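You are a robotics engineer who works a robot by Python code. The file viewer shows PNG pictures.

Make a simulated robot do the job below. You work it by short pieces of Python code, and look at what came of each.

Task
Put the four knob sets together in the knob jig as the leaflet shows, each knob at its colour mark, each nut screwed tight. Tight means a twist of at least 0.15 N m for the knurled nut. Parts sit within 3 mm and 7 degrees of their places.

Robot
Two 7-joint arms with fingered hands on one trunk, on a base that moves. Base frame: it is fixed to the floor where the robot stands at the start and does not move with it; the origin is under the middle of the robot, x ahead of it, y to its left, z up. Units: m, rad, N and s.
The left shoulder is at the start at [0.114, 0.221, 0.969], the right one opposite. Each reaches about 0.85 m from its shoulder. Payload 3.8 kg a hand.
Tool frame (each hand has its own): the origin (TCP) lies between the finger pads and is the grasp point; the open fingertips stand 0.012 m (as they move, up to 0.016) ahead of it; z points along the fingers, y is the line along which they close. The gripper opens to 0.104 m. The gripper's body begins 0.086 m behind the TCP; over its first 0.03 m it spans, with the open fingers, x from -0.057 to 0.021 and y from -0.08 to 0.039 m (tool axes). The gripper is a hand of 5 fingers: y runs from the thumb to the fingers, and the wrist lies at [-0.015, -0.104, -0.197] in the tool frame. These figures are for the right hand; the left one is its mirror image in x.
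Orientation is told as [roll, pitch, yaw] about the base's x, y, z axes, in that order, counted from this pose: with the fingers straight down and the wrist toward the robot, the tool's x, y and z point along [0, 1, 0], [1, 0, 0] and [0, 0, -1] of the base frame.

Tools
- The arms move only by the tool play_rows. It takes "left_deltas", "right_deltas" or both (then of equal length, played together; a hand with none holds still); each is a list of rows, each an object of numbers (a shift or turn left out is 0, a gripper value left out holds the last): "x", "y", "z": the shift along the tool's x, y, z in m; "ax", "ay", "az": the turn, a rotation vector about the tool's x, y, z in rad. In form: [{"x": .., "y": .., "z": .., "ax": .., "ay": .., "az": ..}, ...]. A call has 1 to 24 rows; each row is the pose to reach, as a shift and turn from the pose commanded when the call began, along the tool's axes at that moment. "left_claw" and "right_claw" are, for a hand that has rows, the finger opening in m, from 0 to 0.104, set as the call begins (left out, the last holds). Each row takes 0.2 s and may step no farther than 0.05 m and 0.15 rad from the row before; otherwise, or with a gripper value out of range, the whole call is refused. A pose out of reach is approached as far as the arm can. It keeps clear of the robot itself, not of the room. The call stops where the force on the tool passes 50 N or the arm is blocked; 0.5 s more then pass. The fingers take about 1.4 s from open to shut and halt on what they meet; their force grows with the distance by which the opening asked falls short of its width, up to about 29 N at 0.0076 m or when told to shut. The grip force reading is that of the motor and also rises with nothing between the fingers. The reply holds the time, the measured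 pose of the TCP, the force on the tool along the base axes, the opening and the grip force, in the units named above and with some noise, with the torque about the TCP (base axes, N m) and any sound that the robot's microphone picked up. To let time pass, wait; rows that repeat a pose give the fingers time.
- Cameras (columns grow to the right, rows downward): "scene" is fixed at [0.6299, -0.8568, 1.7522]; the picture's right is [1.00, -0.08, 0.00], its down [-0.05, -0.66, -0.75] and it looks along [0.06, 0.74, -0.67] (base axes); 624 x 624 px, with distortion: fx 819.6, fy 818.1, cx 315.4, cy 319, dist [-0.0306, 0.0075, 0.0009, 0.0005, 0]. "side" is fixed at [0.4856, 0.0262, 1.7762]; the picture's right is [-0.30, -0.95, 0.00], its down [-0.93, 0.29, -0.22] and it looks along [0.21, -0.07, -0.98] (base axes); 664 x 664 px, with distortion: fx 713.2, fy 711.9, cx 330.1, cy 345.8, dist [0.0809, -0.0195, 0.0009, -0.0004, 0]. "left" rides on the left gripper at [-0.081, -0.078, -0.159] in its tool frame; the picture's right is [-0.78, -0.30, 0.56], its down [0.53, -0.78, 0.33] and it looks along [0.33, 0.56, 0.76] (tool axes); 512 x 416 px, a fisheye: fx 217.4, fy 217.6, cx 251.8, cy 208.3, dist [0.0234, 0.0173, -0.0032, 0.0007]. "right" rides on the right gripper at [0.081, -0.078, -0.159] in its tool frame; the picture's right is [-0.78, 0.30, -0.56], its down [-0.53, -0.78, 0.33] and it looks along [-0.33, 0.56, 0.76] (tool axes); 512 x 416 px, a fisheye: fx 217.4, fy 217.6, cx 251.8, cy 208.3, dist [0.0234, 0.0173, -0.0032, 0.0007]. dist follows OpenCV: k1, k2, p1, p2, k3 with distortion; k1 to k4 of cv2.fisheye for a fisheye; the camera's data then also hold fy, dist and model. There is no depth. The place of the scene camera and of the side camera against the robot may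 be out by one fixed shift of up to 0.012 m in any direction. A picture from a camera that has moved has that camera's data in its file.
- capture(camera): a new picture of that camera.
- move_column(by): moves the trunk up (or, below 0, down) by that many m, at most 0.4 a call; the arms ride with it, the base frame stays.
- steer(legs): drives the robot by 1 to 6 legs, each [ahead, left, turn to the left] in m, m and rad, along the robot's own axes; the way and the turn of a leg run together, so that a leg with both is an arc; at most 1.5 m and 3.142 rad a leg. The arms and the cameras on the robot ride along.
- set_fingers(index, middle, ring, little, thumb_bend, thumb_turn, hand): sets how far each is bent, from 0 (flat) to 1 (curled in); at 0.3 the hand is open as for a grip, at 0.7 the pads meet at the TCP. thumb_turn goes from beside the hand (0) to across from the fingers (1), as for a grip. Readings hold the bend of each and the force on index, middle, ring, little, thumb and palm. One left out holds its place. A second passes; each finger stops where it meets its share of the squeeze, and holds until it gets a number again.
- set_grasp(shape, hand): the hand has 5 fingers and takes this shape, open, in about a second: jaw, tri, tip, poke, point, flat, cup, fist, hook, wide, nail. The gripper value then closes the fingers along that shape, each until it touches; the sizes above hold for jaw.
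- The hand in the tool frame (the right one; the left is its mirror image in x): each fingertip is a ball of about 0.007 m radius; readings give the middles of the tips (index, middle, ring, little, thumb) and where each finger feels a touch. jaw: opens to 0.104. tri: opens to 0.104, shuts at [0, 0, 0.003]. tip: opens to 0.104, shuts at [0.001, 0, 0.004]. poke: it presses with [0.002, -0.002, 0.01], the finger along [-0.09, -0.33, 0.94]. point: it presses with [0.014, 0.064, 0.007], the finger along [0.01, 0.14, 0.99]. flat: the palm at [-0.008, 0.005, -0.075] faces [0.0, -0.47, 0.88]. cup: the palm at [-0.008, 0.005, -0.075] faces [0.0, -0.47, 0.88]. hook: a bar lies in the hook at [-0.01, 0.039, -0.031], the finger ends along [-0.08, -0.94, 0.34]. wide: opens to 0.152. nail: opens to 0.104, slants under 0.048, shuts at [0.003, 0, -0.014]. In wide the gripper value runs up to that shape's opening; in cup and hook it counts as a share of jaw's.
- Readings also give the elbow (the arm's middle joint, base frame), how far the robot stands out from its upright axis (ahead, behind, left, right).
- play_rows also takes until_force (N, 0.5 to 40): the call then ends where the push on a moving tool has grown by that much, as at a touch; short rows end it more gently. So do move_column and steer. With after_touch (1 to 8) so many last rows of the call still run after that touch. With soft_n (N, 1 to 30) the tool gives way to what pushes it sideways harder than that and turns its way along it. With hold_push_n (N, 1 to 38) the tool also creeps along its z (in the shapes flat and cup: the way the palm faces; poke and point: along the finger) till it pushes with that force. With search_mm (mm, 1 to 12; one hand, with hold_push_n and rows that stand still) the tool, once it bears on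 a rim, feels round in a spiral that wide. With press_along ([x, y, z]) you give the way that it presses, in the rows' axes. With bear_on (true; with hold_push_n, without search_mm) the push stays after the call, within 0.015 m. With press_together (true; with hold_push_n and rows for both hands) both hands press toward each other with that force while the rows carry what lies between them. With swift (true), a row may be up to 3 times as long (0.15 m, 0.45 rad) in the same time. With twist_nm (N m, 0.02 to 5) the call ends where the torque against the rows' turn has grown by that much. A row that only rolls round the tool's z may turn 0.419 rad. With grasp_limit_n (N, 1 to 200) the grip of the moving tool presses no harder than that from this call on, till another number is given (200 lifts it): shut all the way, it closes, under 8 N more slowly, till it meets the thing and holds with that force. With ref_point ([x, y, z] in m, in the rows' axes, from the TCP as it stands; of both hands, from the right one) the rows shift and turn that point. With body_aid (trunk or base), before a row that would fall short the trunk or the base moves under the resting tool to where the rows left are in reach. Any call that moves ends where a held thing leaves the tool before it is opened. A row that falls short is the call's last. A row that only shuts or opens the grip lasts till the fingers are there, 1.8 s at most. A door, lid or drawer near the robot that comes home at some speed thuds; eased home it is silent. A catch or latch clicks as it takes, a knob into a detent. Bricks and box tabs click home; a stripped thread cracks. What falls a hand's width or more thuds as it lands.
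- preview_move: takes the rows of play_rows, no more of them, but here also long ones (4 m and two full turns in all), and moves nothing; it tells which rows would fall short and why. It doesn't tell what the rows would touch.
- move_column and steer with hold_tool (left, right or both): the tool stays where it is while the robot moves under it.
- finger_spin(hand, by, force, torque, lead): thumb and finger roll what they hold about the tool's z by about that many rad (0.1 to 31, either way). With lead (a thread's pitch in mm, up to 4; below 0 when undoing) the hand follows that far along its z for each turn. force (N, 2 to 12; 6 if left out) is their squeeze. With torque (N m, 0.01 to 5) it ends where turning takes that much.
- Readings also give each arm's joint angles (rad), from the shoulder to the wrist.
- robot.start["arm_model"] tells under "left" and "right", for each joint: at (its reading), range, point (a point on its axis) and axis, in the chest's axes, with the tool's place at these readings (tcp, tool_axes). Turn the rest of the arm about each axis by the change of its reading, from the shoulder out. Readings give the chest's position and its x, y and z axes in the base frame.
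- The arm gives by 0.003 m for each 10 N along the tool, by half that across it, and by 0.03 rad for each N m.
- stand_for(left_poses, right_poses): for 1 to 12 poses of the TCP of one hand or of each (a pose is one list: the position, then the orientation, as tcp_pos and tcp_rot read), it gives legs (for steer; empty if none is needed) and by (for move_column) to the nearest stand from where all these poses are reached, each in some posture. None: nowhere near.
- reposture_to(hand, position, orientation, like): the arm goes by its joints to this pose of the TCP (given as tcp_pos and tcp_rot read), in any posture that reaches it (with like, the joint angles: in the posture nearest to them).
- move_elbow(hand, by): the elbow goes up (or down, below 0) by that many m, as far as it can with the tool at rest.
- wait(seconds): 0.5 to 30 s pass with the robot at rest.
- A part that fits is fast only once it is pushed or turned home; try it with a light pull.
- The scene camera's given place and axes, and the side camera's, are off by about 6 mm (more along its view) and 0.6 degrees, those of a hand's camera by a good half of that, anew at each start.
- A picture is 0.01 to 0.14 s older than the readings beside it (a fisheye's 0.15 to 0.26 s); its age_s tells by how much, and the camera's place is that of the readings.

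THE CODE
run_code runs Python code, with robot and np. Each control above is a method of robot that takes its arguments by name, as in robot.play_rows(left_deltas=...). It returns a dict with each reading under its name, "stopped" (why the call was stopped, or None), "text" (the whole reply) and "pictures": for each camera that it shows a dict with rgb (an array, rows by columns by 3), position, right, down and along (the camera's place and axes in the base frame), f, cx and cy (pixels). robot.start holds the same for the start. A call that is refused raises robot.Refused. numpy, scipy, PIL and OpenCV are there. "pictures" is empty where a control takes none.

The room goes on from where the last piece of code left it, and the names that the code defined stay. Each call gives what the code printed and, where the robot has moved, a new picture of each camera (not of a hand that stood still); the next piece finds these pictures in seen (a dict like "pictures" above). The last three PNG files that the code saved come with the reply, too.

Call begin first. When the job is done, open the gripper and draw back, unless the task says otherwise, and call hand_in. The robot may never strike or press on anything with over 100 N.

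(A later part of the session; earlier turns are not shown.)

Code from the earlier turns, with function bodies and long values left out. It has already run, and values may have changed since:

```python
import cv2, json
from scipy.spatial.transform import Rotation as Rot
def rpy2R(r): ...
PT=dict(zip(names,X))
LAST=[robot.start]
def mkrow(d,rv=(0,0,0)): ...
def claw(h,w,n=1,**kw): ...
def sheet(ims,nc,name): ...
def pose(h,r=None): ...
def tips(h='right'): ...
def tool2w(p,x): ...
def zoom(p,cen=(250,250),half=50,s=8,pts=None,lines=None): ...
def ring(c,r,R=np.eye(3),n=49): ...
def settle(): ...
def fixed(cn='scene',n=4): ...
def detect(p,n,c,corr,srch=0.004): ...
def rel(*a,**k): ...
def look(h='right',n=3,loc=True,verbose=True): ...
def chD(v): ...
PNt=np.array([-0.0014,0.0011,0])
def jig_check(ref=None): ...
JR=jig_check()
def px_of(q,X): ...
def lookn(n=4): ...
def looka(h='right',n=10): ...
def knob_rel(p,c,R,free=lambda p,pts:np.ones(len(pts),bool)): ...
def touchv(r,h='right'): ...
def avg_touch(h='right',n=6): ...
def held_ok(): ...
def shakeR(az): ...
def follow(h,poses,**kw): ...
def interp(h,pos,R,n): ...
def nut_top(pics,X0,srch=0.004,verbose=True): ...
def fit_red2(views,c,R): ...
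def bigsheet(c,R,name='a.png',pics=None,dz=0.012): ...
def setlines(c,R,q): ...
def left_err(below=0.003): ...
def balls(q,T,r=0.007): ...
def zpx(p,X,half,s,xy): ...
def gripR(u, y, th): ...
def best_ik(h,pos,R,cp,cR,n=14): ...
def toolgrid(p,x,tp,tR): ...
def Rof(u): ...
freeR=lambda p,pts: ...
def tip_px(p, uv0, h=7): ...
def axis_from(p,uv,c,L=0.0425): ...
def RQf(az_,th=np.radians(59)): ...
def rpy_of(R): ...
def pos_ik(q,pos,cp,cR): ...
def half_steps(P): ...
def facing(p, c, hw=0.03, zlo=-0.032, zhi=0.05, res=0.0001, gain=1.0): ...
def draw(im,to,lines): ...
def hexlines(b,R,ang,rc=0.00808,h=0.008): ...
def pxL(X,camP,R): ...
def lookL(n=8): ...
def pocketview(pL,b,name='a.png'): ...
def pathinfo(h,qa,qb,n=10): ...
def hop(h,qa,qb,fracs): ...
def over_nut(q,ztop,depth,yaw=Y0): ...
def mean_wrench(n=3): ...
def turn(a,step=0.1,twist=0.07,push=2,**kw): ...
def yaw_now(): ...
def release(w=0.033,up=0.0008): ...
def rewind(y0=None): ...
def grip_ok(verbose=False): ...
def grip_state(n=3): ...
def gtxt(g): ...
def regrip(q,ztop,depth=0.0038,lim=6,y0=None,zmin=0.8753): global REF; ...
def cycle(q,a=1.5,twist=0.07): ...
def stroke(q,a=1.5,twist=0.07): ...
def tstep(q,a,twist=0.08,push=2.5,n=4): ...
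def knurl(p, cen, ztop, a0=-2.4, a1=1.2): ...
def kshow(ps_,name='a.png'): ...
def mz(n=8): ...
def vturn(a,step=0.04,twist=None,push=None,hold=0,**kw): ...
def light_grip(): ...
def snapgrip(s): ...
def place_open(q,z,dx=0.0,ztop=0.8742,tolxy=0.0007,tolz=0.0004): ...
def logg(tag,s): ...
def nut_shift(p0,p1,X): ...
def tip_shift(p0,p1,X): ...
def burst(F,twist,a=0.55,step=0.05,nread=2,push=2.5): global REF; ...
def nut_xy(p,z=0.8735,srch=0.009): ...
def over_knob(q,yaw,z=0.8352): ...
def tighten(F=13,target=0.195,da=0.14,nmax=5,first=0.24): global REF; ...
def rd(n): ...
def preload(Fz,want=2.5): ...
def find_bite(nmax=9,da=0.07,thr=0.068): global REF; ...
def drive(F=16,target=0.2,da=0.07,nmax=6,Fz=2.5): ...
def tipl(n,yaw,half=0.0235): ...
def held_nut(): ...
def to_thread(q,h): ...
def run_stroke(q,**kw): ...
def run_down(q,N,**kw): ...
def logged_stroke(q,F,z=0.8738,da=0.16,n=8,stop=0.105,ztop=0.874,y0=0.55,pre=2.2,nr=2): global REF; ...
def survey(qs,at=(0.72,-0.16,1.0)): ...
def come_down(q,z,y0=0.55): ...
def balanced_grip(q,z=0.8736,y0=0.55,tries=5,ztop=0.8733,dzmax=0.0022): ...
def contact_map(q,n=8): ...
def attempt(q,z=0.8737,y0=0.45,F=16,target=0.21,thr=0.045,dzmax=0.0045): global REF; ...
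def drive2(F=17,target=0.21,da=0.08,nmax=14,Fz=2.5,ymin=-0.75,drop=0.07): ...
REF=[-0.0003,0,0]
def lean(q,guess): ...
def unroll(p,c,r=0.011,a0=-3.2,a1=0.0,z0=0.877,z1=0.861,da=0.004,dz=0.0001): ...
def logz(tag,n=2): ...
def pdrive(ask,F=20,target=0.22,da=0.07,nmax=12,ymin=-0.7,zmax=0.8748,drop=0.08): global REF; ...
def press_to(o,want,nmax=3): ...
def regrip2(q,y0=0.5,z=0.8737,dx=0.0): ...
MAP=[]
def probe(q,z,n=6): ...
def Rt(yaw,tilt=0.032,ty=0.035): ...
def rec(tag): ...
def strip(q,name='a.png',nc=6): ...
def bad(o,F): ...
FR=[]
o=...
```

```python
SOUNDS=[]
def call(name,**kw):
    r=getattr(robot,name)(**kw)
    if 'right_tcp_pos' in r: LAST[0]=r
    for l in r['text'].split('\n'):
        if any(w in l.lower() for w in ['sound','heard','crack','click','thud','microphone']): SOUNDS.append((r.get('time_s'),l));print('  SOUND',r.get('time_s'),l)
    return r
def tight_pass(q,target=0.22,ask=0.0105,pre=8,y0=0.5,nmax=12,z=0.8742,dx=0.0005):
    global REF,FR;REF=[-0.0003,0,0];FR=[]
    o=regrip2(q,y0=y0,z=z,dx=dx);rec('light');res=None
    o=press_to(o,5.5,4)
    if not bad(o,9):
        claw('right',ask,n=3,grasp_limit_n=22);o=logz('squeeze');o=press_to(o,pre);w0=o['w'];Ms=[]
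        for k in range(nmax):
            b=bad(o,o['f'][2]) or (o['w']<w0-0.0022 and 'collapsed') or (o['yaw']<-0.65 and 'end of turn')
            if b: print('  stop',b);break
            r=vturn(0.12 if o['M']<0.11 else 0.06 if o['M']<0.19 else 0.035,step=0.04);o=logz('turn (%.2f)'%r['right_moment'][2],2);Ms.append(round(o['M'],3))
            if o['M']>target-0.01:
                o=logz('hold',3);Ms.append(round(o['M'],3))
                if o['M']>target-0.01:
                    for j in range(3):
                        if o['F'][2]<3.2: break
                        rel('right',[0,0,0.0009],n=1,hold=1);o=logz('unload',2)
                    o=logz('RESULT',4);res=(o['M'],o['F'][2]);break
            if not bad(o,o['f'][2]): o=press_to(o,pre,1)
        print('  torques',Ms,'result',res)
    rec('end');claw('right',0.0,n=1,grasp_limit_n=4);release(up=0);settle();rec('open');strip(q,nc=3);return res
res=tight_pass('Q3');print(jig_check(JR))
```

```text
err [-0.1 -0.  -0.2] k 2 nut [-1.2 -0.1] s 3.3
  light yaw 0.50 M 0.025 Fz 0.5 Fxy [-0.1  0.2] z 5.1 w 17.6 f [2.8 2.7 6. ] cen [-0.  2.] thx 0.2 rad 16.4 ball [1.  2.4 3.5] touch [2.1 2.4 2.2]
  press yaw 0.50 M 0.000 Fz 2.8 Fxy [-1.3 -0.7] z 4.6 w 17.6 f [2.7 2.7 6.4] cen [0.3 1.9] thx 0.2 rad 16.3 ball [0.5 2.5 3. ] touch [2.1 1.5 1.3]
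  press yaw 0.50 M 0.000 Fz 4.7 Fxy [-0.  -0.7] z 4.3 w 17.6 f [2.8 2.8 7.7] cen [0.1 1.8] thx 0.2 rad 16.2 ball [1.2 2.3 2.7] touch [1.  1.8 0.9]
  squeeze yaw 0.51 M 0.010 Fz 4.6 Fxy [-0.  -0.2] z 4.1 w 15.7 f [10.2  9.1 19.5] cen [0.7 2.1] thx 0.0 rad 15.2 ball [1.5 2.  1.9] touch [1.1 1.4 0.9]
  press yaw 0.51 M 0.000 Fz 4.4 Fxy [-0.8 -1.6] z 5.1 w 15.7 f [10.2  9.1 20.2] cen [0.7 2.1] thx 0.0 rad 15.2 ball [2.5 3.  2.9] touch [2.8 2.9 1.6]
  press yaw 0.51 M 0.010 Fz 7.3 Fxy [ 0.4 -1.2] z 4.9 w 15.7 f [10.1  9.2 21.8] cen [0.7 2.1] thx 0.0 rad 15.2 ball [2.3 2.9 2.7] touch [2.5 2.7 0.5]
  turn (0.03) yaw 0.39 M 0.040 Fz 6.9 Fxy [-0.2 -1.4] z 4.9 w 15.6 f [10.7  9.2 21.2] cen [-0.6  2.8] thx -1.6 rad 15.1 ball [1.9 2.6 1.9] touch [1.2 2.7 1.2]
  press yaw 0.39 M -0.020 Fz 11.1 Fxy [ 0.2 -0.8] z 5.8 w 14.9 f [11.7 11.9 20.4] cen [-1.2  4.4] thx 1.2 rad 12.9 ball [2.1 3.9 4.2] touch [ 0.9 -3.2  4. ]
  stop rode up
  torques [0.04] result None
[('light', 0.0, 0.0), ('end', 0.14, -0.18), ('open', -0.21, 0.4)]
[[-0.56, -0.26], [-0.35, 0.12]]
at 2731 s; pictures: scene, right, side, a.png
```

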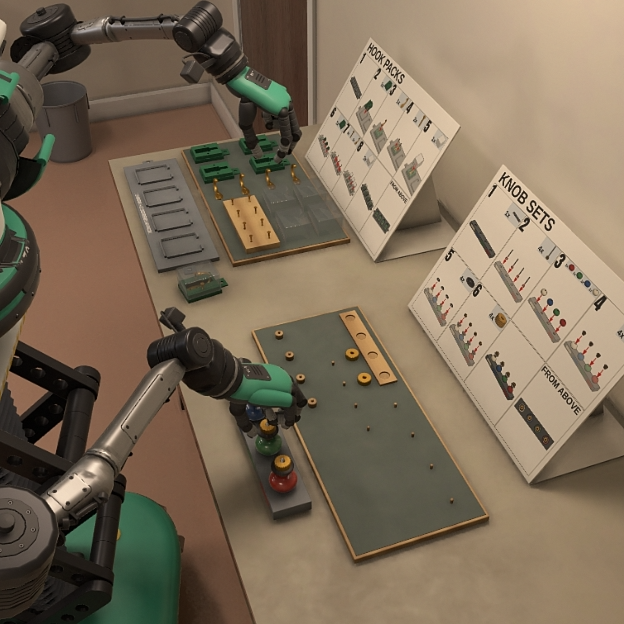

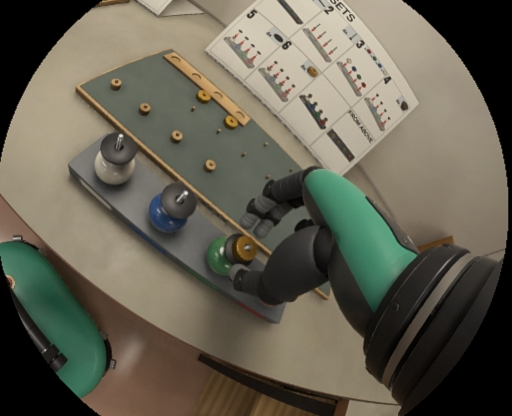

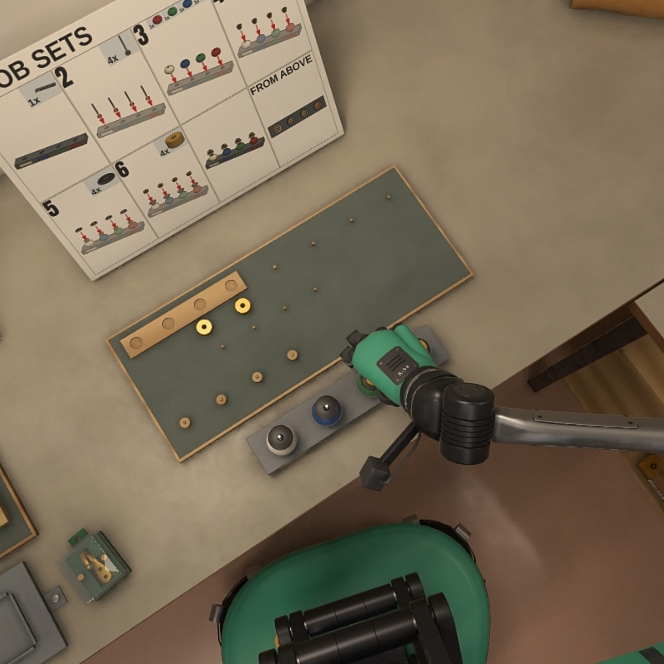

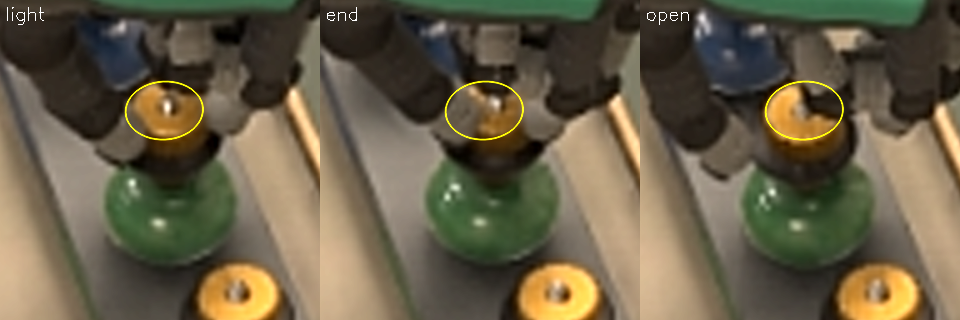

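```python
def regrip2(q,y0=0.5,z=0.8737,dx=0.0,dy=0.0005):
    r=rel('right',[0,0,0.012],n=4,until_force=3);r=rel('right',[0,0,0.012],n=2)
    come_down(q,z,y0=y0)
    global PNt;keep=PNt.copy();PNt=PNt+[0,dy,0]
    try: p0=place_open(q,z,dx,0.874)
    finally: PNt=keep
    claw('right',0.0215,n=3,grasp_limit_n=3.2);claw('right',0.015,n=4,grasp_limit_n=3.2);return logz('light',2)
def seat_tips(o):
    for k in range(7):
        if o['F'][2]>4.8 and np.nansum(o['dz']>0.0015)>=2: return o,True
        if o['F'][2]>8.5: break
        rel('right',[0,0,-0.0009],n=1,hold=1);o=logz('seat',2)
    return o,np.nansum(o['dz']>0.0015)>=2
def tight_pass(q,target=0.22,ask=0.0105,pre=8,y0=0.5,nmax=12,z=0.8738,dx=0.0005):
    global REF,FR;REF=[-0.0003,0,0];FR=[]
    o=regrip2(q,y0=y0,z=z,dx=dx);rec('light');res=None
    o,ok=seat_tips(o)
    if ok and not bad(o,9):
        claw('right',ask,n=3,grasp_limit_n=22);o=logz('squeeze');o=press_to(o,pre);w0=o['w'];Ms=[];rec('squeezed')
        for k in range(nmax):
            b=bad(o,o['f'][2]) or (o['w']<w0-0.0022 and 'collapsed') or (o['yaw']<-0.65 and 'end of turn')
            if b: print('  stop',b);break
            r=vturn(0.12 if o['M']<0.11 else 0.06 if o['M']<0.19 else 0.035,step=0.04);o=logz('turn (%.2f)'%r['right_moment'][2],2);Ms.append(round(o['M'],3))
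            if o['M']>target-0.01:
                o=logz('hold',3);Ms.append(round(o['M'],3))
                if o['M']>target-0.01:
                    for j in range(3):
                        if o['F'][2]<3.2: break
                        rel('right',[0,0,0.0009],n=1,hold=1);o=logz('unload',2)
                    o=logz('RESULT',4);res=(o['M'],o['F'][2]);break
            if not bad(o,o['f'][2]): o=press_to(o,pre,1)
        print('  torques',Ms,'result',res)
    rec('end');claw('right',0.0,n=1,grasp_limit_n=4);release(up=0);settle();rec('open');strip(q,nc=4);return res
res=tight_pass('Q3');print(jig_check(JR))
```

```text
err [-0.3 -0.6 -0.1] k 2 nut [-1.2 -0.3] s 3.2
  light yaw 0.50 M 0.020 Fz 0.3 Fxy [-0.5  0.3] z 5.1 w 17.6 f [1.2 1.2 2.2] cen [-0.9  0.7] thx 0.4 rad 17.1 ball [1.3 1.8 2. ] touch [1.6 1.4 1.4]
  seat yaw 0.50 M -0.015 Fz 0.9 Fxy [0.6 0.2] z 4.8 w 17.6 f [1.2 1.2 2.3] cen [-0.9  0.7] thx 0.4 rad 17.1 ball [1.  1.5 1.7] touch [1.  1.7 1.7]
  seat yaw 0.50 M 0.005 Fz 3.2 Fxy [-0.4 -0.4] z 5.3 w 17.5 f [1.2 2.4 2.8] cen [-0.7  0.1] thx 0.4 rad 16.5 ball [0.9 2.1 2.2] touch [ 1.1 -0.5  2.1]
  seat yaw 0.50 M -0.025 Fz 3.0 Fxy [ 0.1 -0. ] z 4.4 w 17.6 f [1.2 3.6 2.9] cen [-0.9  0.2] thx 0.4 rad 16.5 ball [0.  2.  1.3] touch [ 0.7 -2.   1.2]
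  seat yaw 0.50 M 0.005 Fz 5.1 Fxy [-0.1 -0.1] z 4.1 w 17.6 f [1.  4.4 3.4] cen [-0.9  0.2] thx 0.4 rad 16.5 ball [-0.3  1.7  1. ] touch [ 0.6 -3.6  0.7]
  seat yaw 0.50 M 0.010 Fz 4.6 Fxy [0.1 0.2] z 4.1 w 17.6 f [1.1 4.4 3.4] cen [-0.9  0.2] thx 0.4 rad 16.5 ball [-0.3  1.7  1. ] touch [ 0.2 -3.8  0.6]
  seat yaw 0.50 M 0.010 Fz 6.5 Fxy [-0.6 -0.6] z 2.9 w 17.9 f [1.1 5.3 4. ] cen [-0.  -0.1] thx 0.4 rad 16.2 ball [-1.5  0.6 -0.2] touch [-1.1 -4.3 -1.5]
  seat yaw 0.50 M -0.005 Fz 8.8 Fxy [-0.4 -0.1] z 2.7 w 18.4 f [1.  6.3 4.8] cen [-0.  -0.1] thx 0.4 rad 16.2 ball [-1.6  0.4 -0.4] touch [-1.5 -5.1 -2.9]
[('light', 0.0, 0.0), ('end', -0.27, 0.12), ('open', -0.2, 0.19)]
[[-0.59, -0.35], [-0.41, 0.19]]
at 2759 s; pictures: scene, right, side, a.png
```

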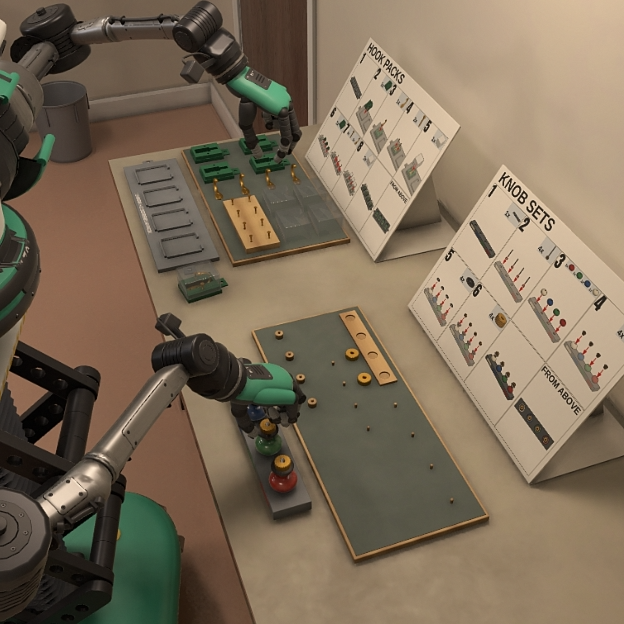

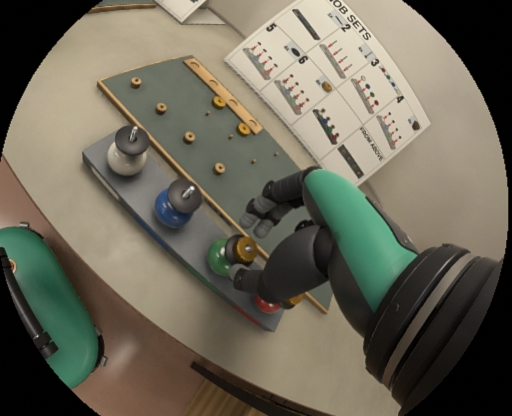

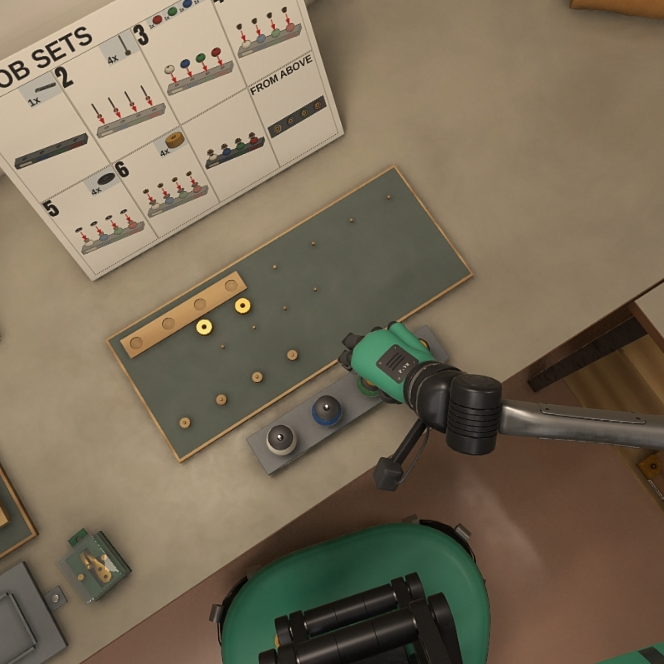

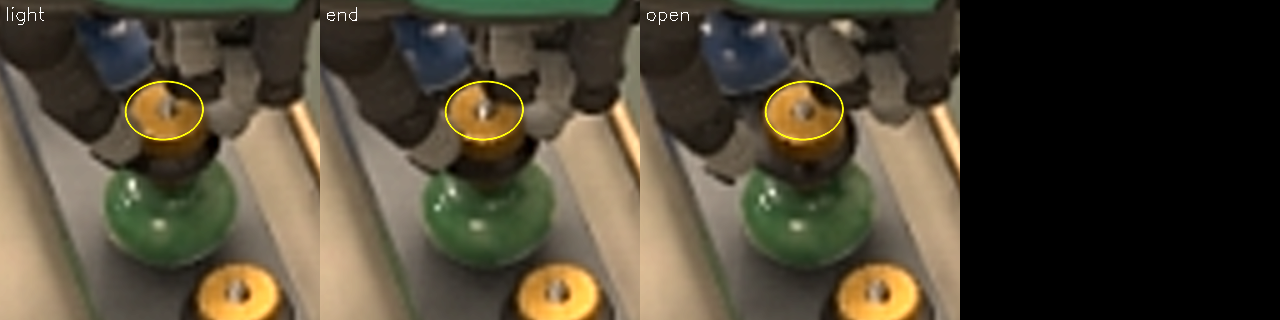

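```python
def seat_tips(o):
    for k in range(9):
        if o['F'][2]>5.5 and (o['z']<0.8732 or np.nansum(o['dz']>0.0015)>=2): return o,True
        if o['F'][2]>8.5: break
        rel('right',[0,0,-0.0009],n=1,hold=1);o=logz('seat',2)
    return o,o['z']<0.8738
def tight_pass(q,target=0.22,ask=0.0105,pre=8,y0=0.5,nmax=12,z=0.8738,dx=0.0005):
    global REF,FR;REF=[-0.0003,0,0];FR=[]
    o=regrip2(q,y0=y0,z=z,dx=dx);rec('light');res=None
    o,ok=seat_tips(o)
    if ok and not bad(o,20):
        claw('right',ask,n=3,grasp_limit_n=22);o=logz('squeeze');o=press_to(o,pre);w0=o['w'];Ms=[];rec('squeezed')
        for k in range(nmax):
            b=bad(o,o['f'][2]) or (o['w']<w0-0.0022 and 'collapsed') or (o['yaw']<-0.65 and 'end of turn')
            if b: print('  stop',b);break
            r=vturn(0.12 if o['M']<0.11 else 0.06 if o['M']<0.19 else 0.035,step=0.04);o=logz('turn (%.2f)'%r['right_moment'][2],2);Ms.append(round(o['M'],3))
            if o['M']>target-0.01:
                o=logz('hold',3);Ms.append(round(o['M'],3))
                if o['M']>target-0.01:
                    for j in range(3):
                        if o['F'][2]<3.2: break
                        rel('right',[0,0,0.0009],n=1,hold=1);o=logz('unload',2)
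                    o=logz('RESULT',4);res=(o['M'],o['F'][2]);break
            if not bad(o,o['f'][2]): o=press_to(o,pre,1)
        print('  torques',Ms,'result',res)
    rec('end');claw('right',0.0,n=1,grasp_limit_n=4);release(up=0);settle();rec('open');strip(q,nc=4);return res
res=tight_pass('Q3');print(jig_check(JR))
```

```text
err [-0.1 -0.  -0.3] k 1 nut [-1.1 -0.3] s 3.3
  light yaw 0.50 M -0.005 Fz -0.2 Fxy [-0.3 -0.2] z 4.8 w 18.6 f [0.9 1.1 2.4] cen [-0.   1.9] thx 0.2 rad 16.5 ball [2.  2.9 1.4] touch [2.2 1.9 1.6]
  seat yaw 0.50 M 0.005 Fz 0.7 Fxy [0.9 0. ] z 4.8 w 18.5 f [1.  1.  2.7] cen [-0.   1.9] thx 0.2 rad 16.5 ball [2.  2.9 1.4] touch [1.7 2.3 0.2]
  seat yaw 0.50 M 0.000 Fz 3.7 Fxy [-0.1 -1.2] z 4.4 w 18.6 f [1.2 1.5 3.7] cen [-0.   1.9] thx 0.2 rad 16.5 ball [1.6 2.5 1. ] touch [ 1.5 -0.1  0.4]
  seat yaw 0.50 M 0.015 Fz 4.7 Fxy [-0.7 -0.6] z 3.8 w 18.8 f [1.2 2.3 4.4] cen [-0.   1.9] thx 0.2 rad 16.5 ball [1.  1.9 0.4] touch [ 1.4 -3.1 -1. ]
  seat yaw 0.50 M -0.040 Fz 6.4 Fxy [-0.5 -1.2] z 3.6 w 19.2 f [1.  3.2 5.2] cen [-0.   1.9] thx 0.2 rad 16.5 ball [0.9 1.8 0.1] touch [ 0.7 -4.3 -2.2]
  squeeze yaw 0.50 M 0.020 Fz 6.6 Fxy [ 0.1 -1.7] z 3.8 w 15.4 f [ 8.8 10.6 19.5] cen [-0.5  1.8] thx 0.1 rad 15.3 ball [0.4 1.8 0.6] touch [-0.4  0.3 -0.7]
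  press yaw 0.50 M 0.020 Fz 6.3 Fxy [ 0.3 -1.8] z 3.8 w 15.5 f [ 9.  10.4 19.7] cen [-0.5  1.8] thx 0.1 rad 15.3 ball [0.4 1.8 0.7] touch [ 0.5  0.7 -0.3]
  press yaw 0.50 M -0.010 Fz 9.5 Fxy [ 1.1 -2. ] z 3.7 w 15.5 f [ 9.3 10.1 21.4] cen [-0.5  1.8] thx 0.1 rad 15.3 ball [0.3 1.8 0.6] touch [-1.1  0.6 -1.2]
  turn (0.03) yaw 0.39 M 0.035 Fz 8.7 Fxy [ 0.4 -1.3] z 3.8 w 15.2 f [10.6  9.3 21.1] cen [-1.5  2.2] thx -1.8 rad 14.8 ball [0.3 1.6 1.5] touch [-1.8  0.4 -0.4]
  turn (0.02) yaw 0.27 M 0.050 Fz 12.2 Fxy [-0.5  0.8] z 5.2 w 14.5 f [ 7.8  7.6 15.9] cen [-1.   4.3] thx 0.0 rad 12.4 ball [2.3 2.9 4.1] touch [-0.1 -4.2  3. ]
  turn (0.08) yaw 0.14 M 0.115 Fz 12.6 Fxy [ 0.5 -0.3] z 6.3 w 14.7 f [ 7.8  6.2 17.7] cen [-1.3  4.8] thx -0.8 rad 12.9 ball [3.5 3.5 5.2] touch [-0.3 -2.7  2.7]
  stop rode up
  torques [0.035, 0.05, 0.115] result None
[('light', 0.0, 0.0), ('squeezed', 0.07, -0.25), ('end', 0.13, -0.52), ('open', -0.44, -0.03)]
[[-0.6, -0.35], [-0.32, 0.11]]
at 2792 s; pictures: scene, right, side, a.png
```

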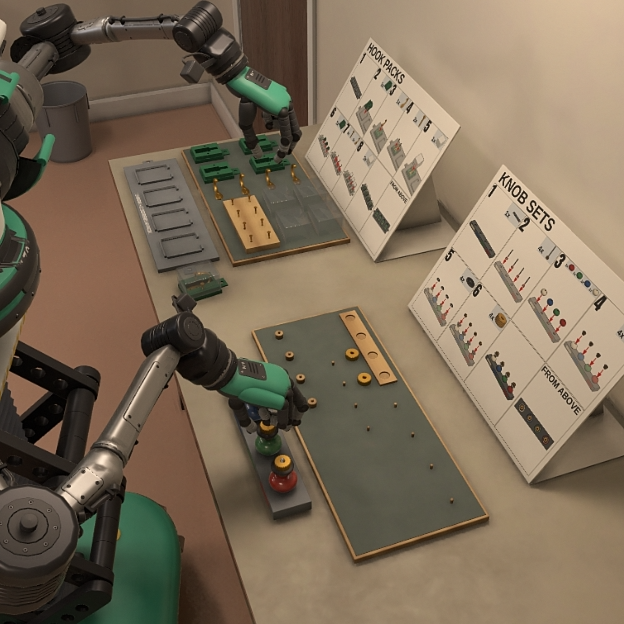

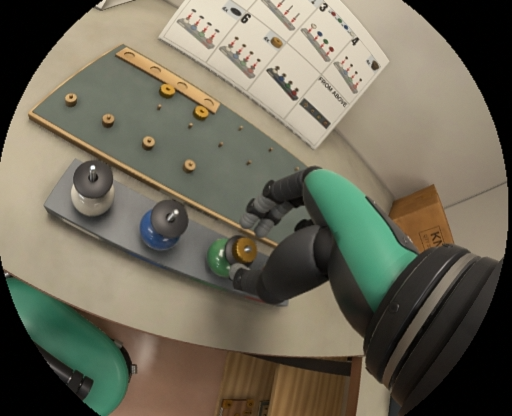

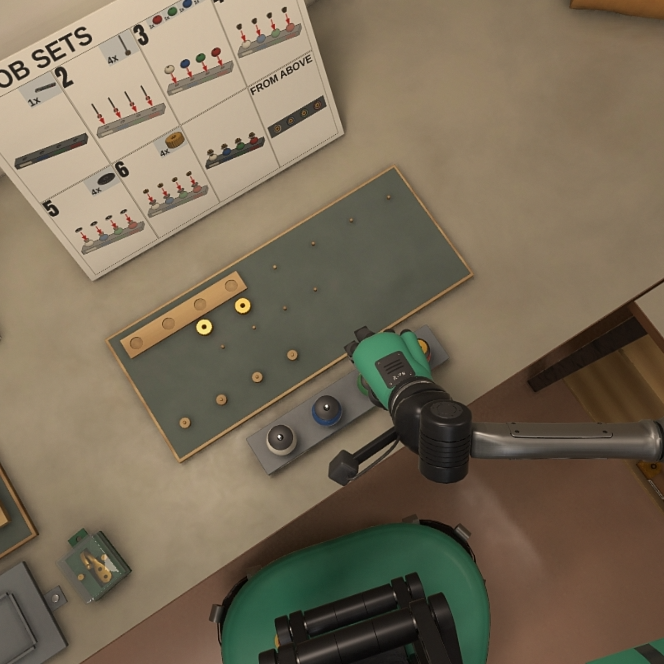

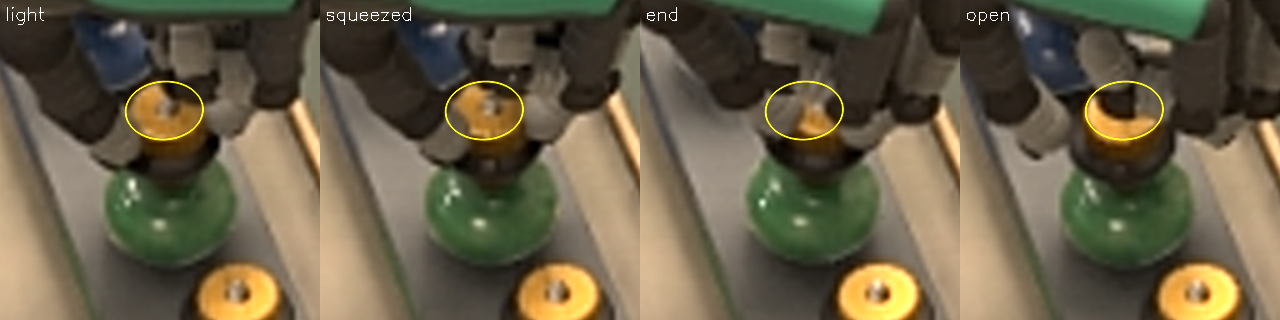

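```python
def Rt(yaw,tilt=0.044,ty=0.035): return rpy2R([0,0,yaw])@Rot.from_rotvec([-tilt,-ty,0]).as_matrix()
def regrip3(q,y0=0.5,z=0.8738,dx=0.0005,dy=-0.0005,ask=0.005):
    r=rel('right',[0,0,0.012],n=4,until_force=3);r=rel('right',[0,0,0.012],n=2)
    come_down(q,z,y0=y0)
    global PNt;keep=PNt.copy();PNt=PNt+[0,dy,0]
    try: p0=place_open(q,z,dx,0.874)
    finally: PNt=keep
    claw('right',ask,n=5,grasp_limit_n=3.2);return logz('light',2)
def fast_pass(q,F=17,twist=0.2,a=0.7,ask=0.005,step=0.05,**kw):
    global REF,FR;REF=[-0.0003,0,0];FR=[]
    o=regrip3(q,ask=ask,**kw);rec('light');res=None
    o,ok=seat_tips(o)
    if ok and not bad(o,20):
        rel('right',[0,0,-0.001],n=3,right_claw=ask,grasp_limit_n=F);o=logz('squeeze',1);rec('squeezed')
        if not bad(o,o['f'][2]):
            r=vturn(a,step=step,twist=twist);print('  stopped:',r['stopped'],'M',r['right_moment'][2]);o=logz('after',2);rec('turned')
            if o['M']>0.17 and not bad(o,o['f'][2]):
                for j in range(3):
                    if o['F'][2]<3.2: break
                    rel('right',[0,0,0.001],n=1);o=logz('unload',1)
                o=logz('RESULT',3);res=(o['M'],o['F'][2])
    claw('right',0.0,n=1,grasp_limit_n=4);release(up=0);settle();rec('open');strip(q,nc=4);return res
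res=fast_pass('Q3');print(res,jig_check(JR))
```

```text
err [ 0.1 -0.   0.2] k 11 nut [-1.4 -0.3] s 3.3
  light yaw 0.50 M -0.025 Fz 0.5 Fxy [0.2 0.6] z 5.8 w 13.6 f [1.4 1.7 2.7] cen [-1.4 -0.1] thx 0.4 rad 15.8 ball [1.5 2.9 1.8] touch [2.3 2.5 2.6]
  seat yaw 0.50 M 0.015 Fz 2.6 Fxy [0.2 0.2] z 5.3 w 13.1 f [1.4 2.2 3. ] cen [-1.1 -0.2] thx 0.4 rad 15.7 ball [1.  2.6 1.3] touch [1.3 1.7 2.4]
  seat yaw 0.50 M -0.005 Fz 3.2 Fxy [ 0.2 -0. ] z 4.6 w 12.5 f [1.4 2.8 3.6] cen [-1.1 -0.2] thx 0.4 rad 15.7 ball [0.3 1.9 0.7] touch [ 0.9 -0.   0. ]
  seat yaw 0.50 M 0.005 Fz 5.0 Fxy [-0.1 -0. ] z 3.8 w 12.6 f [1.4 4.4 4.4] cen [-1.1 -0.2] thx 0.4 rad 15.7 ball [-0.5  1.1 -0.2] touch [-0.1 -2.3 -0.3]
  seat yaw 0.50 M -0.005 Fz 4.5 Fxy [-0.3 -0.3] z 3.7 w 12.6 f [1.4 4.7 4.6] cen [-1.2 -0.5] thx -0.5 rad 16.0 ball [-0.6  1.   0.1] touch [-0.1 -2.8 -1.9]
  seat yaw 0.50 M 0.000 Fz 7.2 Fxy [0.  0.9] z 4.7 w 12.6 f [1.3 5.9 5.6] cen [-0.9 -0.6] thx -0.5 rad 15.9 ball [0.4 2.5 1.1] touch [-0.1 -2.9 -0.5]
  squeeze yaw 0.50 M -0.010 Fz 8.0 Fxy [-0.5 -0.7] z 3.2 w 12.2 f [ 9.5 13.7 18.3] cen [-0.2 -0. ] thx 0.8 rad 14.9 ball [-1.1  0.7 -0.6] touch [-4.6 -1.5 -3.2]
  stopped: stopped in row 9 (right hand): the torque grew by the amount asked; the commanded pose is now the measured one M 0.14
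  after yaw 0.10 M 0.120 Fz 2.8 Fxy [-2.2  0.1] z 4.6 w 10.9 f [10.8  6.  17.8] cen [-0.7 -0.6] thx -0.9 rad 14.5 ball [0.6 2.4 0.4] touch [-4.2  1.8  0.6]
[('light', 0.0, 0.0), ('squeezed', 0.1, -0.14), ('turned', -0.23, -0.26), ('open', -0.11, -0.16)]
None [[-0.61, -0.43], [-0.35, 0.11]]
at 2826 s; pictures: scene, side, a.png
```

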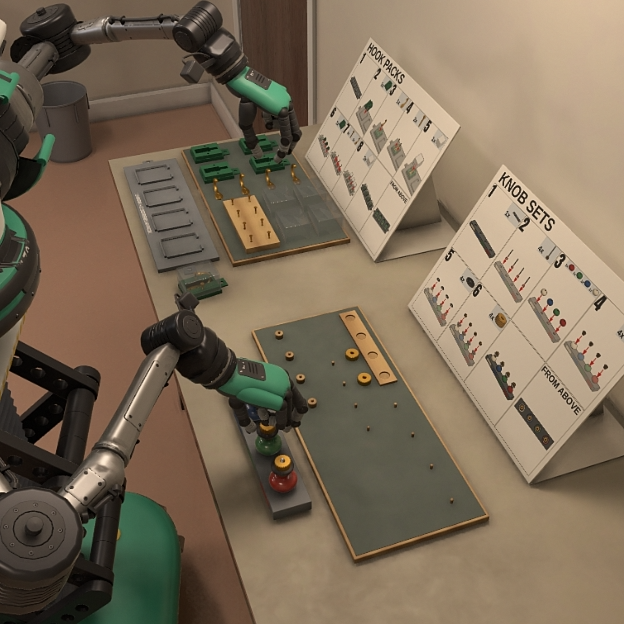

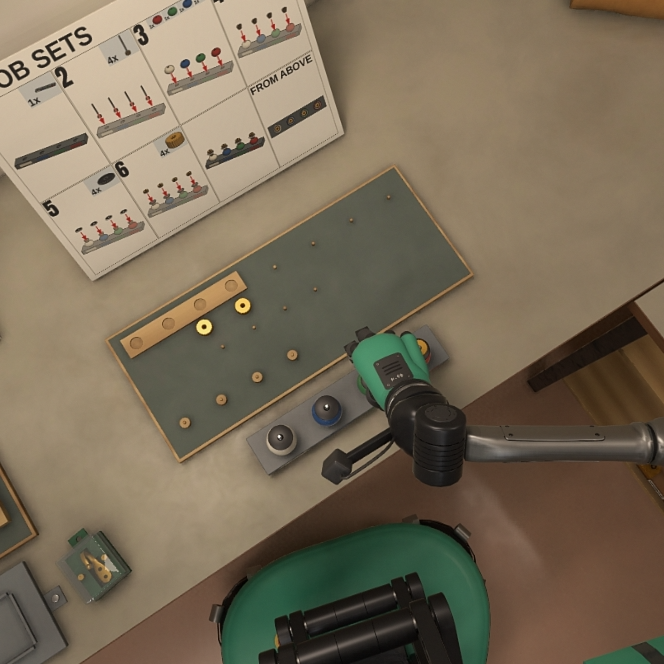

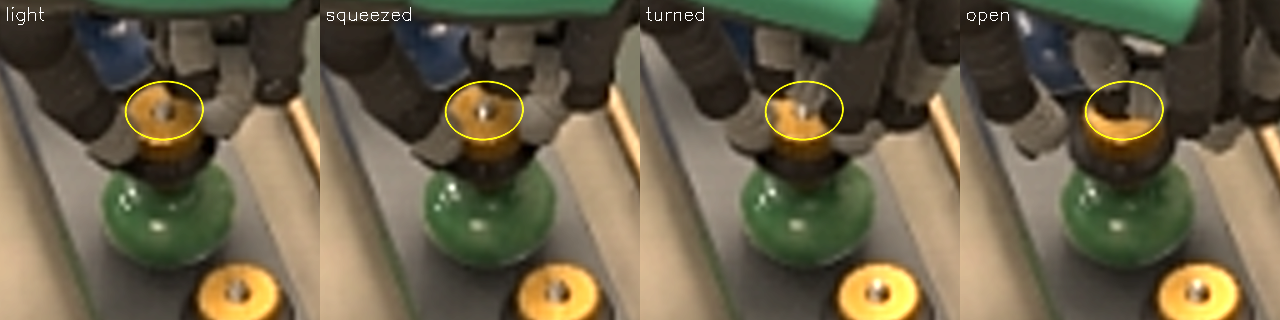

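```python
def pass4(q,F=17,target=0.215,ask=0.005,first=0.24,pre=7.5,nmax=12,**kw):
    global REF,FR;REF=[-0.0003,0,0];FR=[]
    o=regrip3(q,ask=ask,**kw);rec('light');res=None;Ms=[]
    o,ok=seat_tips(o)
    if ok and not bad(o,20):
        rel('right',[0,0,-0.001],n=3,right_claw=ask,grasp_limit_n=F);o=logz('squeeze',1);rec('squeezed')
        for k in range(nmax):
            b=bad(o,max(o['f'][2],15)) or (o['rad']<0.0132 and 'sunk in') or (o['yaw']<-0.62 and 'end of turn')
            if b: print('  stop',b);break
            if o['M']>target:
                o2=logz('hold',2)
                if (o2['M']*2+o['M'])/3>target-0.005:
                    o=o2
                    for j in range(4):
                        if o['F'][2]<3.5: break
                        rel('right',[0,0,0.001],n=1);o=logz('unload',1)
                    o=logz('RESULT',4);res=(round(o['M'],3),round(o['F'][2],1));break
            da=first if k==0 else 0.12 if o['M']<0.12 else 0.07 if o['M']<0.18 else 0.04
            dz=np.clip((pre-o['F'][2])*0.0003,0,0.001);n=int(np.ceil(da/0.05));ax=pose('right')[1].T@np.array([0,0,-1.])
            r=call('play_rows',right_deltas=[mkrow(ax*dz*(i+1)/n,ax*da*(i+1)/n) for i in range(n)],ref_point=[REF[0],REF[1],0.0035])
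            o=logz('turn (%.2f)'%r['right_moment'][2],1);o['M']=(o['M']+r['right_moment'][2])/2;Ms.append(round(o['M'],3))
    rec('end');claw('right',0.0,n=1,grasp_limit_n=4);release(up=0);settle();rec('open');strip(q,nc=4);print('  torques',Ms,'result',res);return res
res=pass4('Q3');print(jig_check(JR))
```

```text
err [-0.4  0.2  0.3] k 4 nut [-1.3 -0.2] s 3.3
  light yaw 0.50 M -0.015 Fz 1.0 Fxy [0.3 0. ] z 4.3 w 14.9 f [1.8 1.7 3.8] cen [0.7 0.4] thx -0.2 rad 16.5 ball [1.4 1.2 1. ] touch [ 0.4  0.1 -0.8]
  seat yaw 0.50 M -0.020 Fz 2.7 Fxy [0.6 0.8] z 3.2 w 15.0 f [1.8 3.6 3.5] cen [-0.7  0.5] thx -0.2 rad 16.6 ball [-0.2  1.3 -0.2] touch [-0.8 -3.3 -1.3]
  seat yaw 0.50 M -0.005 Fz 3.0 Fxy [0.6 0.2] z 4.1 w 15.0 f [1.7 3.2 4.5] cen [-0.7  0.5] thx -0.2 rad 16.6 ball [0.6 2.2 0.7] touch [ 0.4 -2.2 -1.9]
  seat yaw 0.50 M 0.015 Fz 5.4 Fxy [-0.3 -0.4] z 4.0 w 15.3 f [1.8 4.2 5.2] cen [-0.7  0.5] thx -0.2 rad 16.6 ball [0.5 2.1 0.6] touch [ 0.1 -2.9 -1.5]
  seat yaw 0.50 M -0.005 Fz 4.4 Fxy [0.3 0.1] z 4.0 w 15.3 f [1.7 4.2 5.2] cen [-0.7  0.5] thx -0.2 rad 16.6 ball [0.5 2.1 0.6] touch [ 0.1 -3.1 -1.5]
  seat yaw 0.50 M 0.025 Fz 5.7 Fxy [-0.1 -0.2] z 3.8 w 15.3 f [1.6 4.8 6.1] cen [-0.7  0.5] thx -0.2 rad 16.6 ball [0.4 1.9 0.4] touch [ 0.  -3.6 -0.8]
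  seat yaw 0.50 M 0.020 Fz 8.8 Fxy [ 0.4 -0.4] z 3.6 w 15.4 f [1.8 5.7 6.6] cen [-0.7  0.4] thx -0.2 rad 16.6 ball [0.2 1.8 0.1] touch [ 0.4 -3.5 -2.9]
  squeeze yaw 0.50 M 0.010 Fz 12.4 Fxy [ 0.8 -2.7] z 4.5 w 13.9 f [ 8.4  8.3 22. ] cen [0.5 0.6] thx -0.1 rad 15.7 ball [1.1 1.7 0.9] touch [-2.1 -0.5 -1.8]
  turn (0.10) yaw 0.27 M 0.050 Fz 10.5 Fxy [ 0.7 -1.7] z 4.7 w 13.3 f [ 9.9  7.6 21.2] cen [-0.5  0.7] thx -2.1 rad 15.2 ball [0.5 2.5 1.4] touch [-2.8  0.5  1. ]
  turn (0.21) yaw 0.15 M 0.160 Fz 9.8 Fxy [ 1.4 -1. ] z 4.7 w 13.4 f [13.1  8.2 22.6] cen [-0.7  0.1] thx -3.3 rad 14.9 ball [1.9 2.8 1.2] touch [-3.1  1.6  0.6]
  turn (0.24) yaw 0.11 M 0.200 Fz 10.2 Fxy [-0.2 -1.9] z 4.4 w 13.3 f [15.6  7.2 23.7] cen [-0.7  0.4] thx -1.8 rad 14.6 ball [1.6 2.5 0.7] touch [-3.8  2.4 -1. ]
  hold yaw 0.11 M 0.240 Fz 10.7 Fxy [ 0.4 -1.4] z 4.4 w 13.2 f [15.7  7.1 25. ] cen [-0.7  0.3] thx -1.4 rad 14.7 ball [1.6 2.5 0.9] touch [-4.1  1.6 -0.8]
  unload yaw 0.10 M -0.050 Fz 15.0 Fxy [-0.1 -2.5] z 7.5 w 11.3 f [ 7.2 10.7 18.5] cen [-2.4 -0.1] thx 7.3 rad 13.2 ball [5.3 5.7 5.2] touch [-0.  -1.9  2. ]
  unload yaw 0.10 M 0.020 Fz 12.8 Fxy [-0.7 -3.3] z 7.4 w 11.2 f [ 7.6 12.  19.3] cen [-2.4 -0.1] thx 7.3 rad 13.2 ball [5.2 5.6 5.1] touch [-1.3 -0.9  1.9]
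  unload yaw 0.10 M 0.010 Fz 11.1 Fxy [ 0.5 -1.4] z 7.5 w 11.2 f [ 7.5 11.8 18.1] cen [-2.4  0. ] thx 7.0 rad 13.1 ball [5.3 5.7 5.5] touch [-0.9 -1.8  2.8]
  unload yaw 0.10 M 0.050 Fz 9.5 Fxy [ 0.5 -1.4] z 7.5 w 11.2 f [ 7.5 11.8 18. ] cen [-2.4  0. ] thx 7.0 rad 13.1 ball [5.3 5.7 5.5] touch [-0.9 -1.7  2.2]
  RESULT yaw 0.10 M 0.007 Fz 9.8 Fxy [ 0.1 -1.3] z 7.5 w 11.2 f [ 7.5 11.9 18. ] cen [-2.4  0. ] thx 7.0 rad 13.1 ball [5.3 5.7 5.5] touch [-1.2 -1.9  2. ]
[('light', 0.0, 0.0), ('squeezed', -0.01, 0.01), ('end', -0.17, -0.32), ('open', -0.17, -0.12)]
  torques [0.075, 0.185, 0.22] result (0.007, np.float64(9.8))
[[-0.54, -0.35], [-0.36, 0.06]]
at 2865 s; pictures: scene, side, a.png
```

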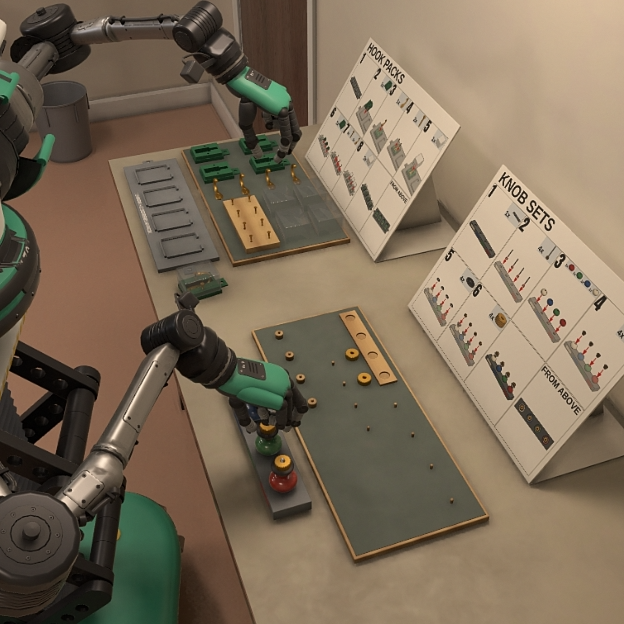

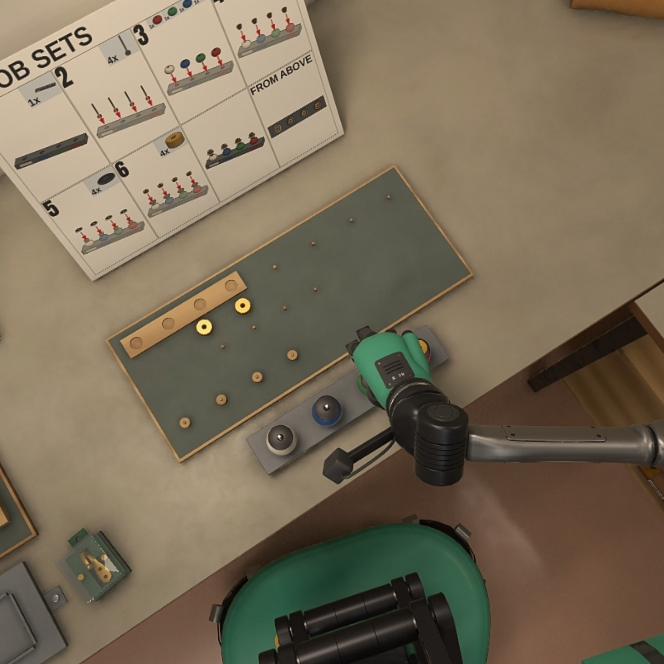

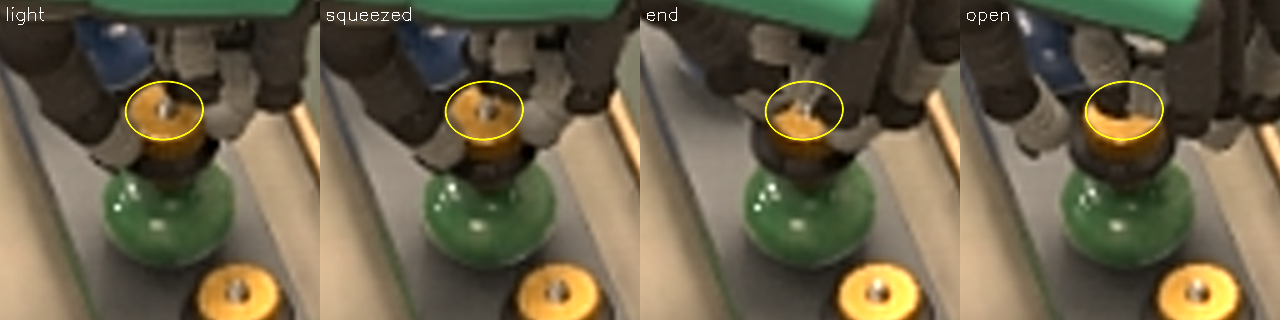

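```python
def disc_cal(q,pre=10):
    global REF;REF=[-0.0003,0,0]
    o=regrip3(q,ask=0.005);claw('right',0.005,n=2,grasp_limit_n=1.5)
    o,ok=seat_tips(o);o=press_to(o,pre+0.5,4);Ms=[]
    for k in range(7):
        if o['bz'].mean()>0.8735 or o['F'][2]>15: break
        dz=np.clip((pre-o['F'][2])*0.0003,0,0.001);da=0.2 if k==0 else 0.09;n=int(np.ceil(da/0.05));ax=pose('right')[1].T@np.array([0,0,-1.])
        r=call('play_rows',right_deltas=[mkrow(ax*dz*(i+1)/n,ax*da*(i+1)/n) for i in range(n)],ref_point=[REF[0],REF[1],0.0035])
        o=logz('turn (%.2f)'%r['right_moment'][2],3);Ms.append(round((3*o['M']+r['right_moment'][2])/4,3))
    rel('right',[0,0,0.003],n=3);release(up=0);print(Ms)
disc_cal('Q3');settle();p,ps,X=lean('Q3',np.array([0.0,0.0]))
```

```text
err [ 0.1 -0.   0.1] k 2 nut [-1.2 -0.7] s 3.4
  light yaw 0.50 M -0.005 Fz 1.6 Fxy [0.3 0. ] z 5.3 w 14.2 f [1.8 3.8 4.6] cen [-0.6  0.1] thx 0.6 rad 17.1 ball [0.9 2.1 1. ] touch [ 1.4 -2.9  1. ]
  seat yaw 0.50 M 0.015 Fz 3.2 Fxy [-0.2  0.4] z 5.1 w 13.1 f [1.2 4.2 4. ] cen [ 1.7 -0.1] thx 0.9 rad 16.3 ball [1.1 2.3 0. ] touch [ 1.2 -2.4 -0.1]
  seat yaw 0.50 M -0.015 Fz 4.6 Fxy [-0.2 -0.2] z 4.9 w 13.2 f [1.3 5.2 4.6] cen [ 0.  -0.6] thx 0.9 rad 15.8 ball [ 1.2  2.1 -0.2] touch [ 1.  -2.1 -0.4]
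  seat yaw 0.50 M -0.015 Fz 6.3 Fxy [ 0.1 -0.4] z 4.9 w 13.7 f [1.2 5.4 6. ] cen [ 0.  -0.6] thx 0.9 rad 15.8 ball [ 1.2  2.2 -0.2] touch [ 0.8 -2.8 -1.6]
  press yaw 0.50 M 0.020 Fz 6.4 Fxy [ 0.  -1.1] z 4.9 w 13.7 f [1.1 5.6 6.2] cen [ 0.  -0.6] thx 0.9 rad 15.8 ball [ 1.2  2.2 -0.2] touch [ 1.4 -2.5 -2.5]
  press yaw 0.50 M 0.030 Fz 8.6 Fxy [ 0.  -0.5] z 4.7 w 13.4 f [1.1 6.4 6.6] cen [ 0.  -0.6] thx 0.9 rad 15.8 ball [ 1.   2.  -0.4] touch [ 0.2 -3.7 -2.7]
  press yaw 0.50 M -0.030 Fz 10.3 Fxy [-0.1 -0.2] z 4.6 w 13.9 f [1.  7.1 7.6] cen [ 0.  -0.6] thx 0.9 rad 15.8 ball [ 0.9  1.9 -0.5] touch [ 1.3 -3.1 -1.6]
  turn (0.00) yaw 0.30 M 0.010 Fz 9.8 Fxy [-0.8 -0.3] z 3.6 w 13.5 f [0.7 5.9 6.7] cen [-0.8 -0.3] thx -0.9 rad 16.2 ball [0.1 1.7 0.2] touch [-0.3 -5.2 -5.1]
  turn (-0.01) yaw 0.22 M -0.013 Fz 10.4 Fxy [-0.5 -1.1] z 3.7 w 12.1 f [0.8 4.4 9.4] cen [-1.2 -0.3] thx -1.5 rad 15.8 ball [-0.5  1.7 -1.1] touch [-0.1 -3.7 -4.9]
  turn (0.03) yaw 0.13 M 0.027 Fz 10.9 Fxy [-0.9 -0.5] z 3.7 w 12.0 f [0.8 5.6 8.7] cen [-0.6 -0.9] thx -2.0 rad 16.0 ball [-0.5  1.6 -0.7] touch [-0. -5. -5.]
  turn (0.08) yaw 0.04 M 0.053 Fz 11.6 Fxy [-1.3 -0.2] z 3.6 w 12.0 f [0.8 6.6 8.4] cen [-0.6 -0.5] thx -3.5 rad 15.6 ball [-0.6  1.5 -0.2] touch [-0.  -4.3 -4. ]
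  turn (0.07) yaw -0.05 M 0.060 Fz 9.2 Fxy [-0.3 -0.4] z 3.7 w 11.3 f [1.3 5.1 8.5] cen [-0.6 -0.5] thx -3.5 rad 15.6 ball [-0.4  1.7 -0.2] touch [-0.2 -4.5 -3.8]
  turn (0.08) yaw -0.14 M 0.083 Fz 10.8 Fxy [-1.6  0.1] z 3.6 w 11.3 f [1.1 6.4 9.7] cen [-0.6 -0.8] thx -4.3 rad 15.8 ball [-0.5  1.6  0.1] touch [-0.3 -4.9 -4.4]
  turn (0.08) yaw -0.24 M 0.073 Fz 11.1 Fxy [-1.4  0.4] z 3.9 w 11.3 f [0.9 7.7 8.8] cen [-0.6 -0.7] thx -5.0 rad 15.8 ball [-0.2  1.9 -0.1] touch [ 0.2 -4.4 -3.3]
[0.007, -0.013, 0.028, 0.06, 0.062, 0.083, 0.075]
nut top [0. 0.] 0.8745
at 2906 s; pictures: scene, right, side
```

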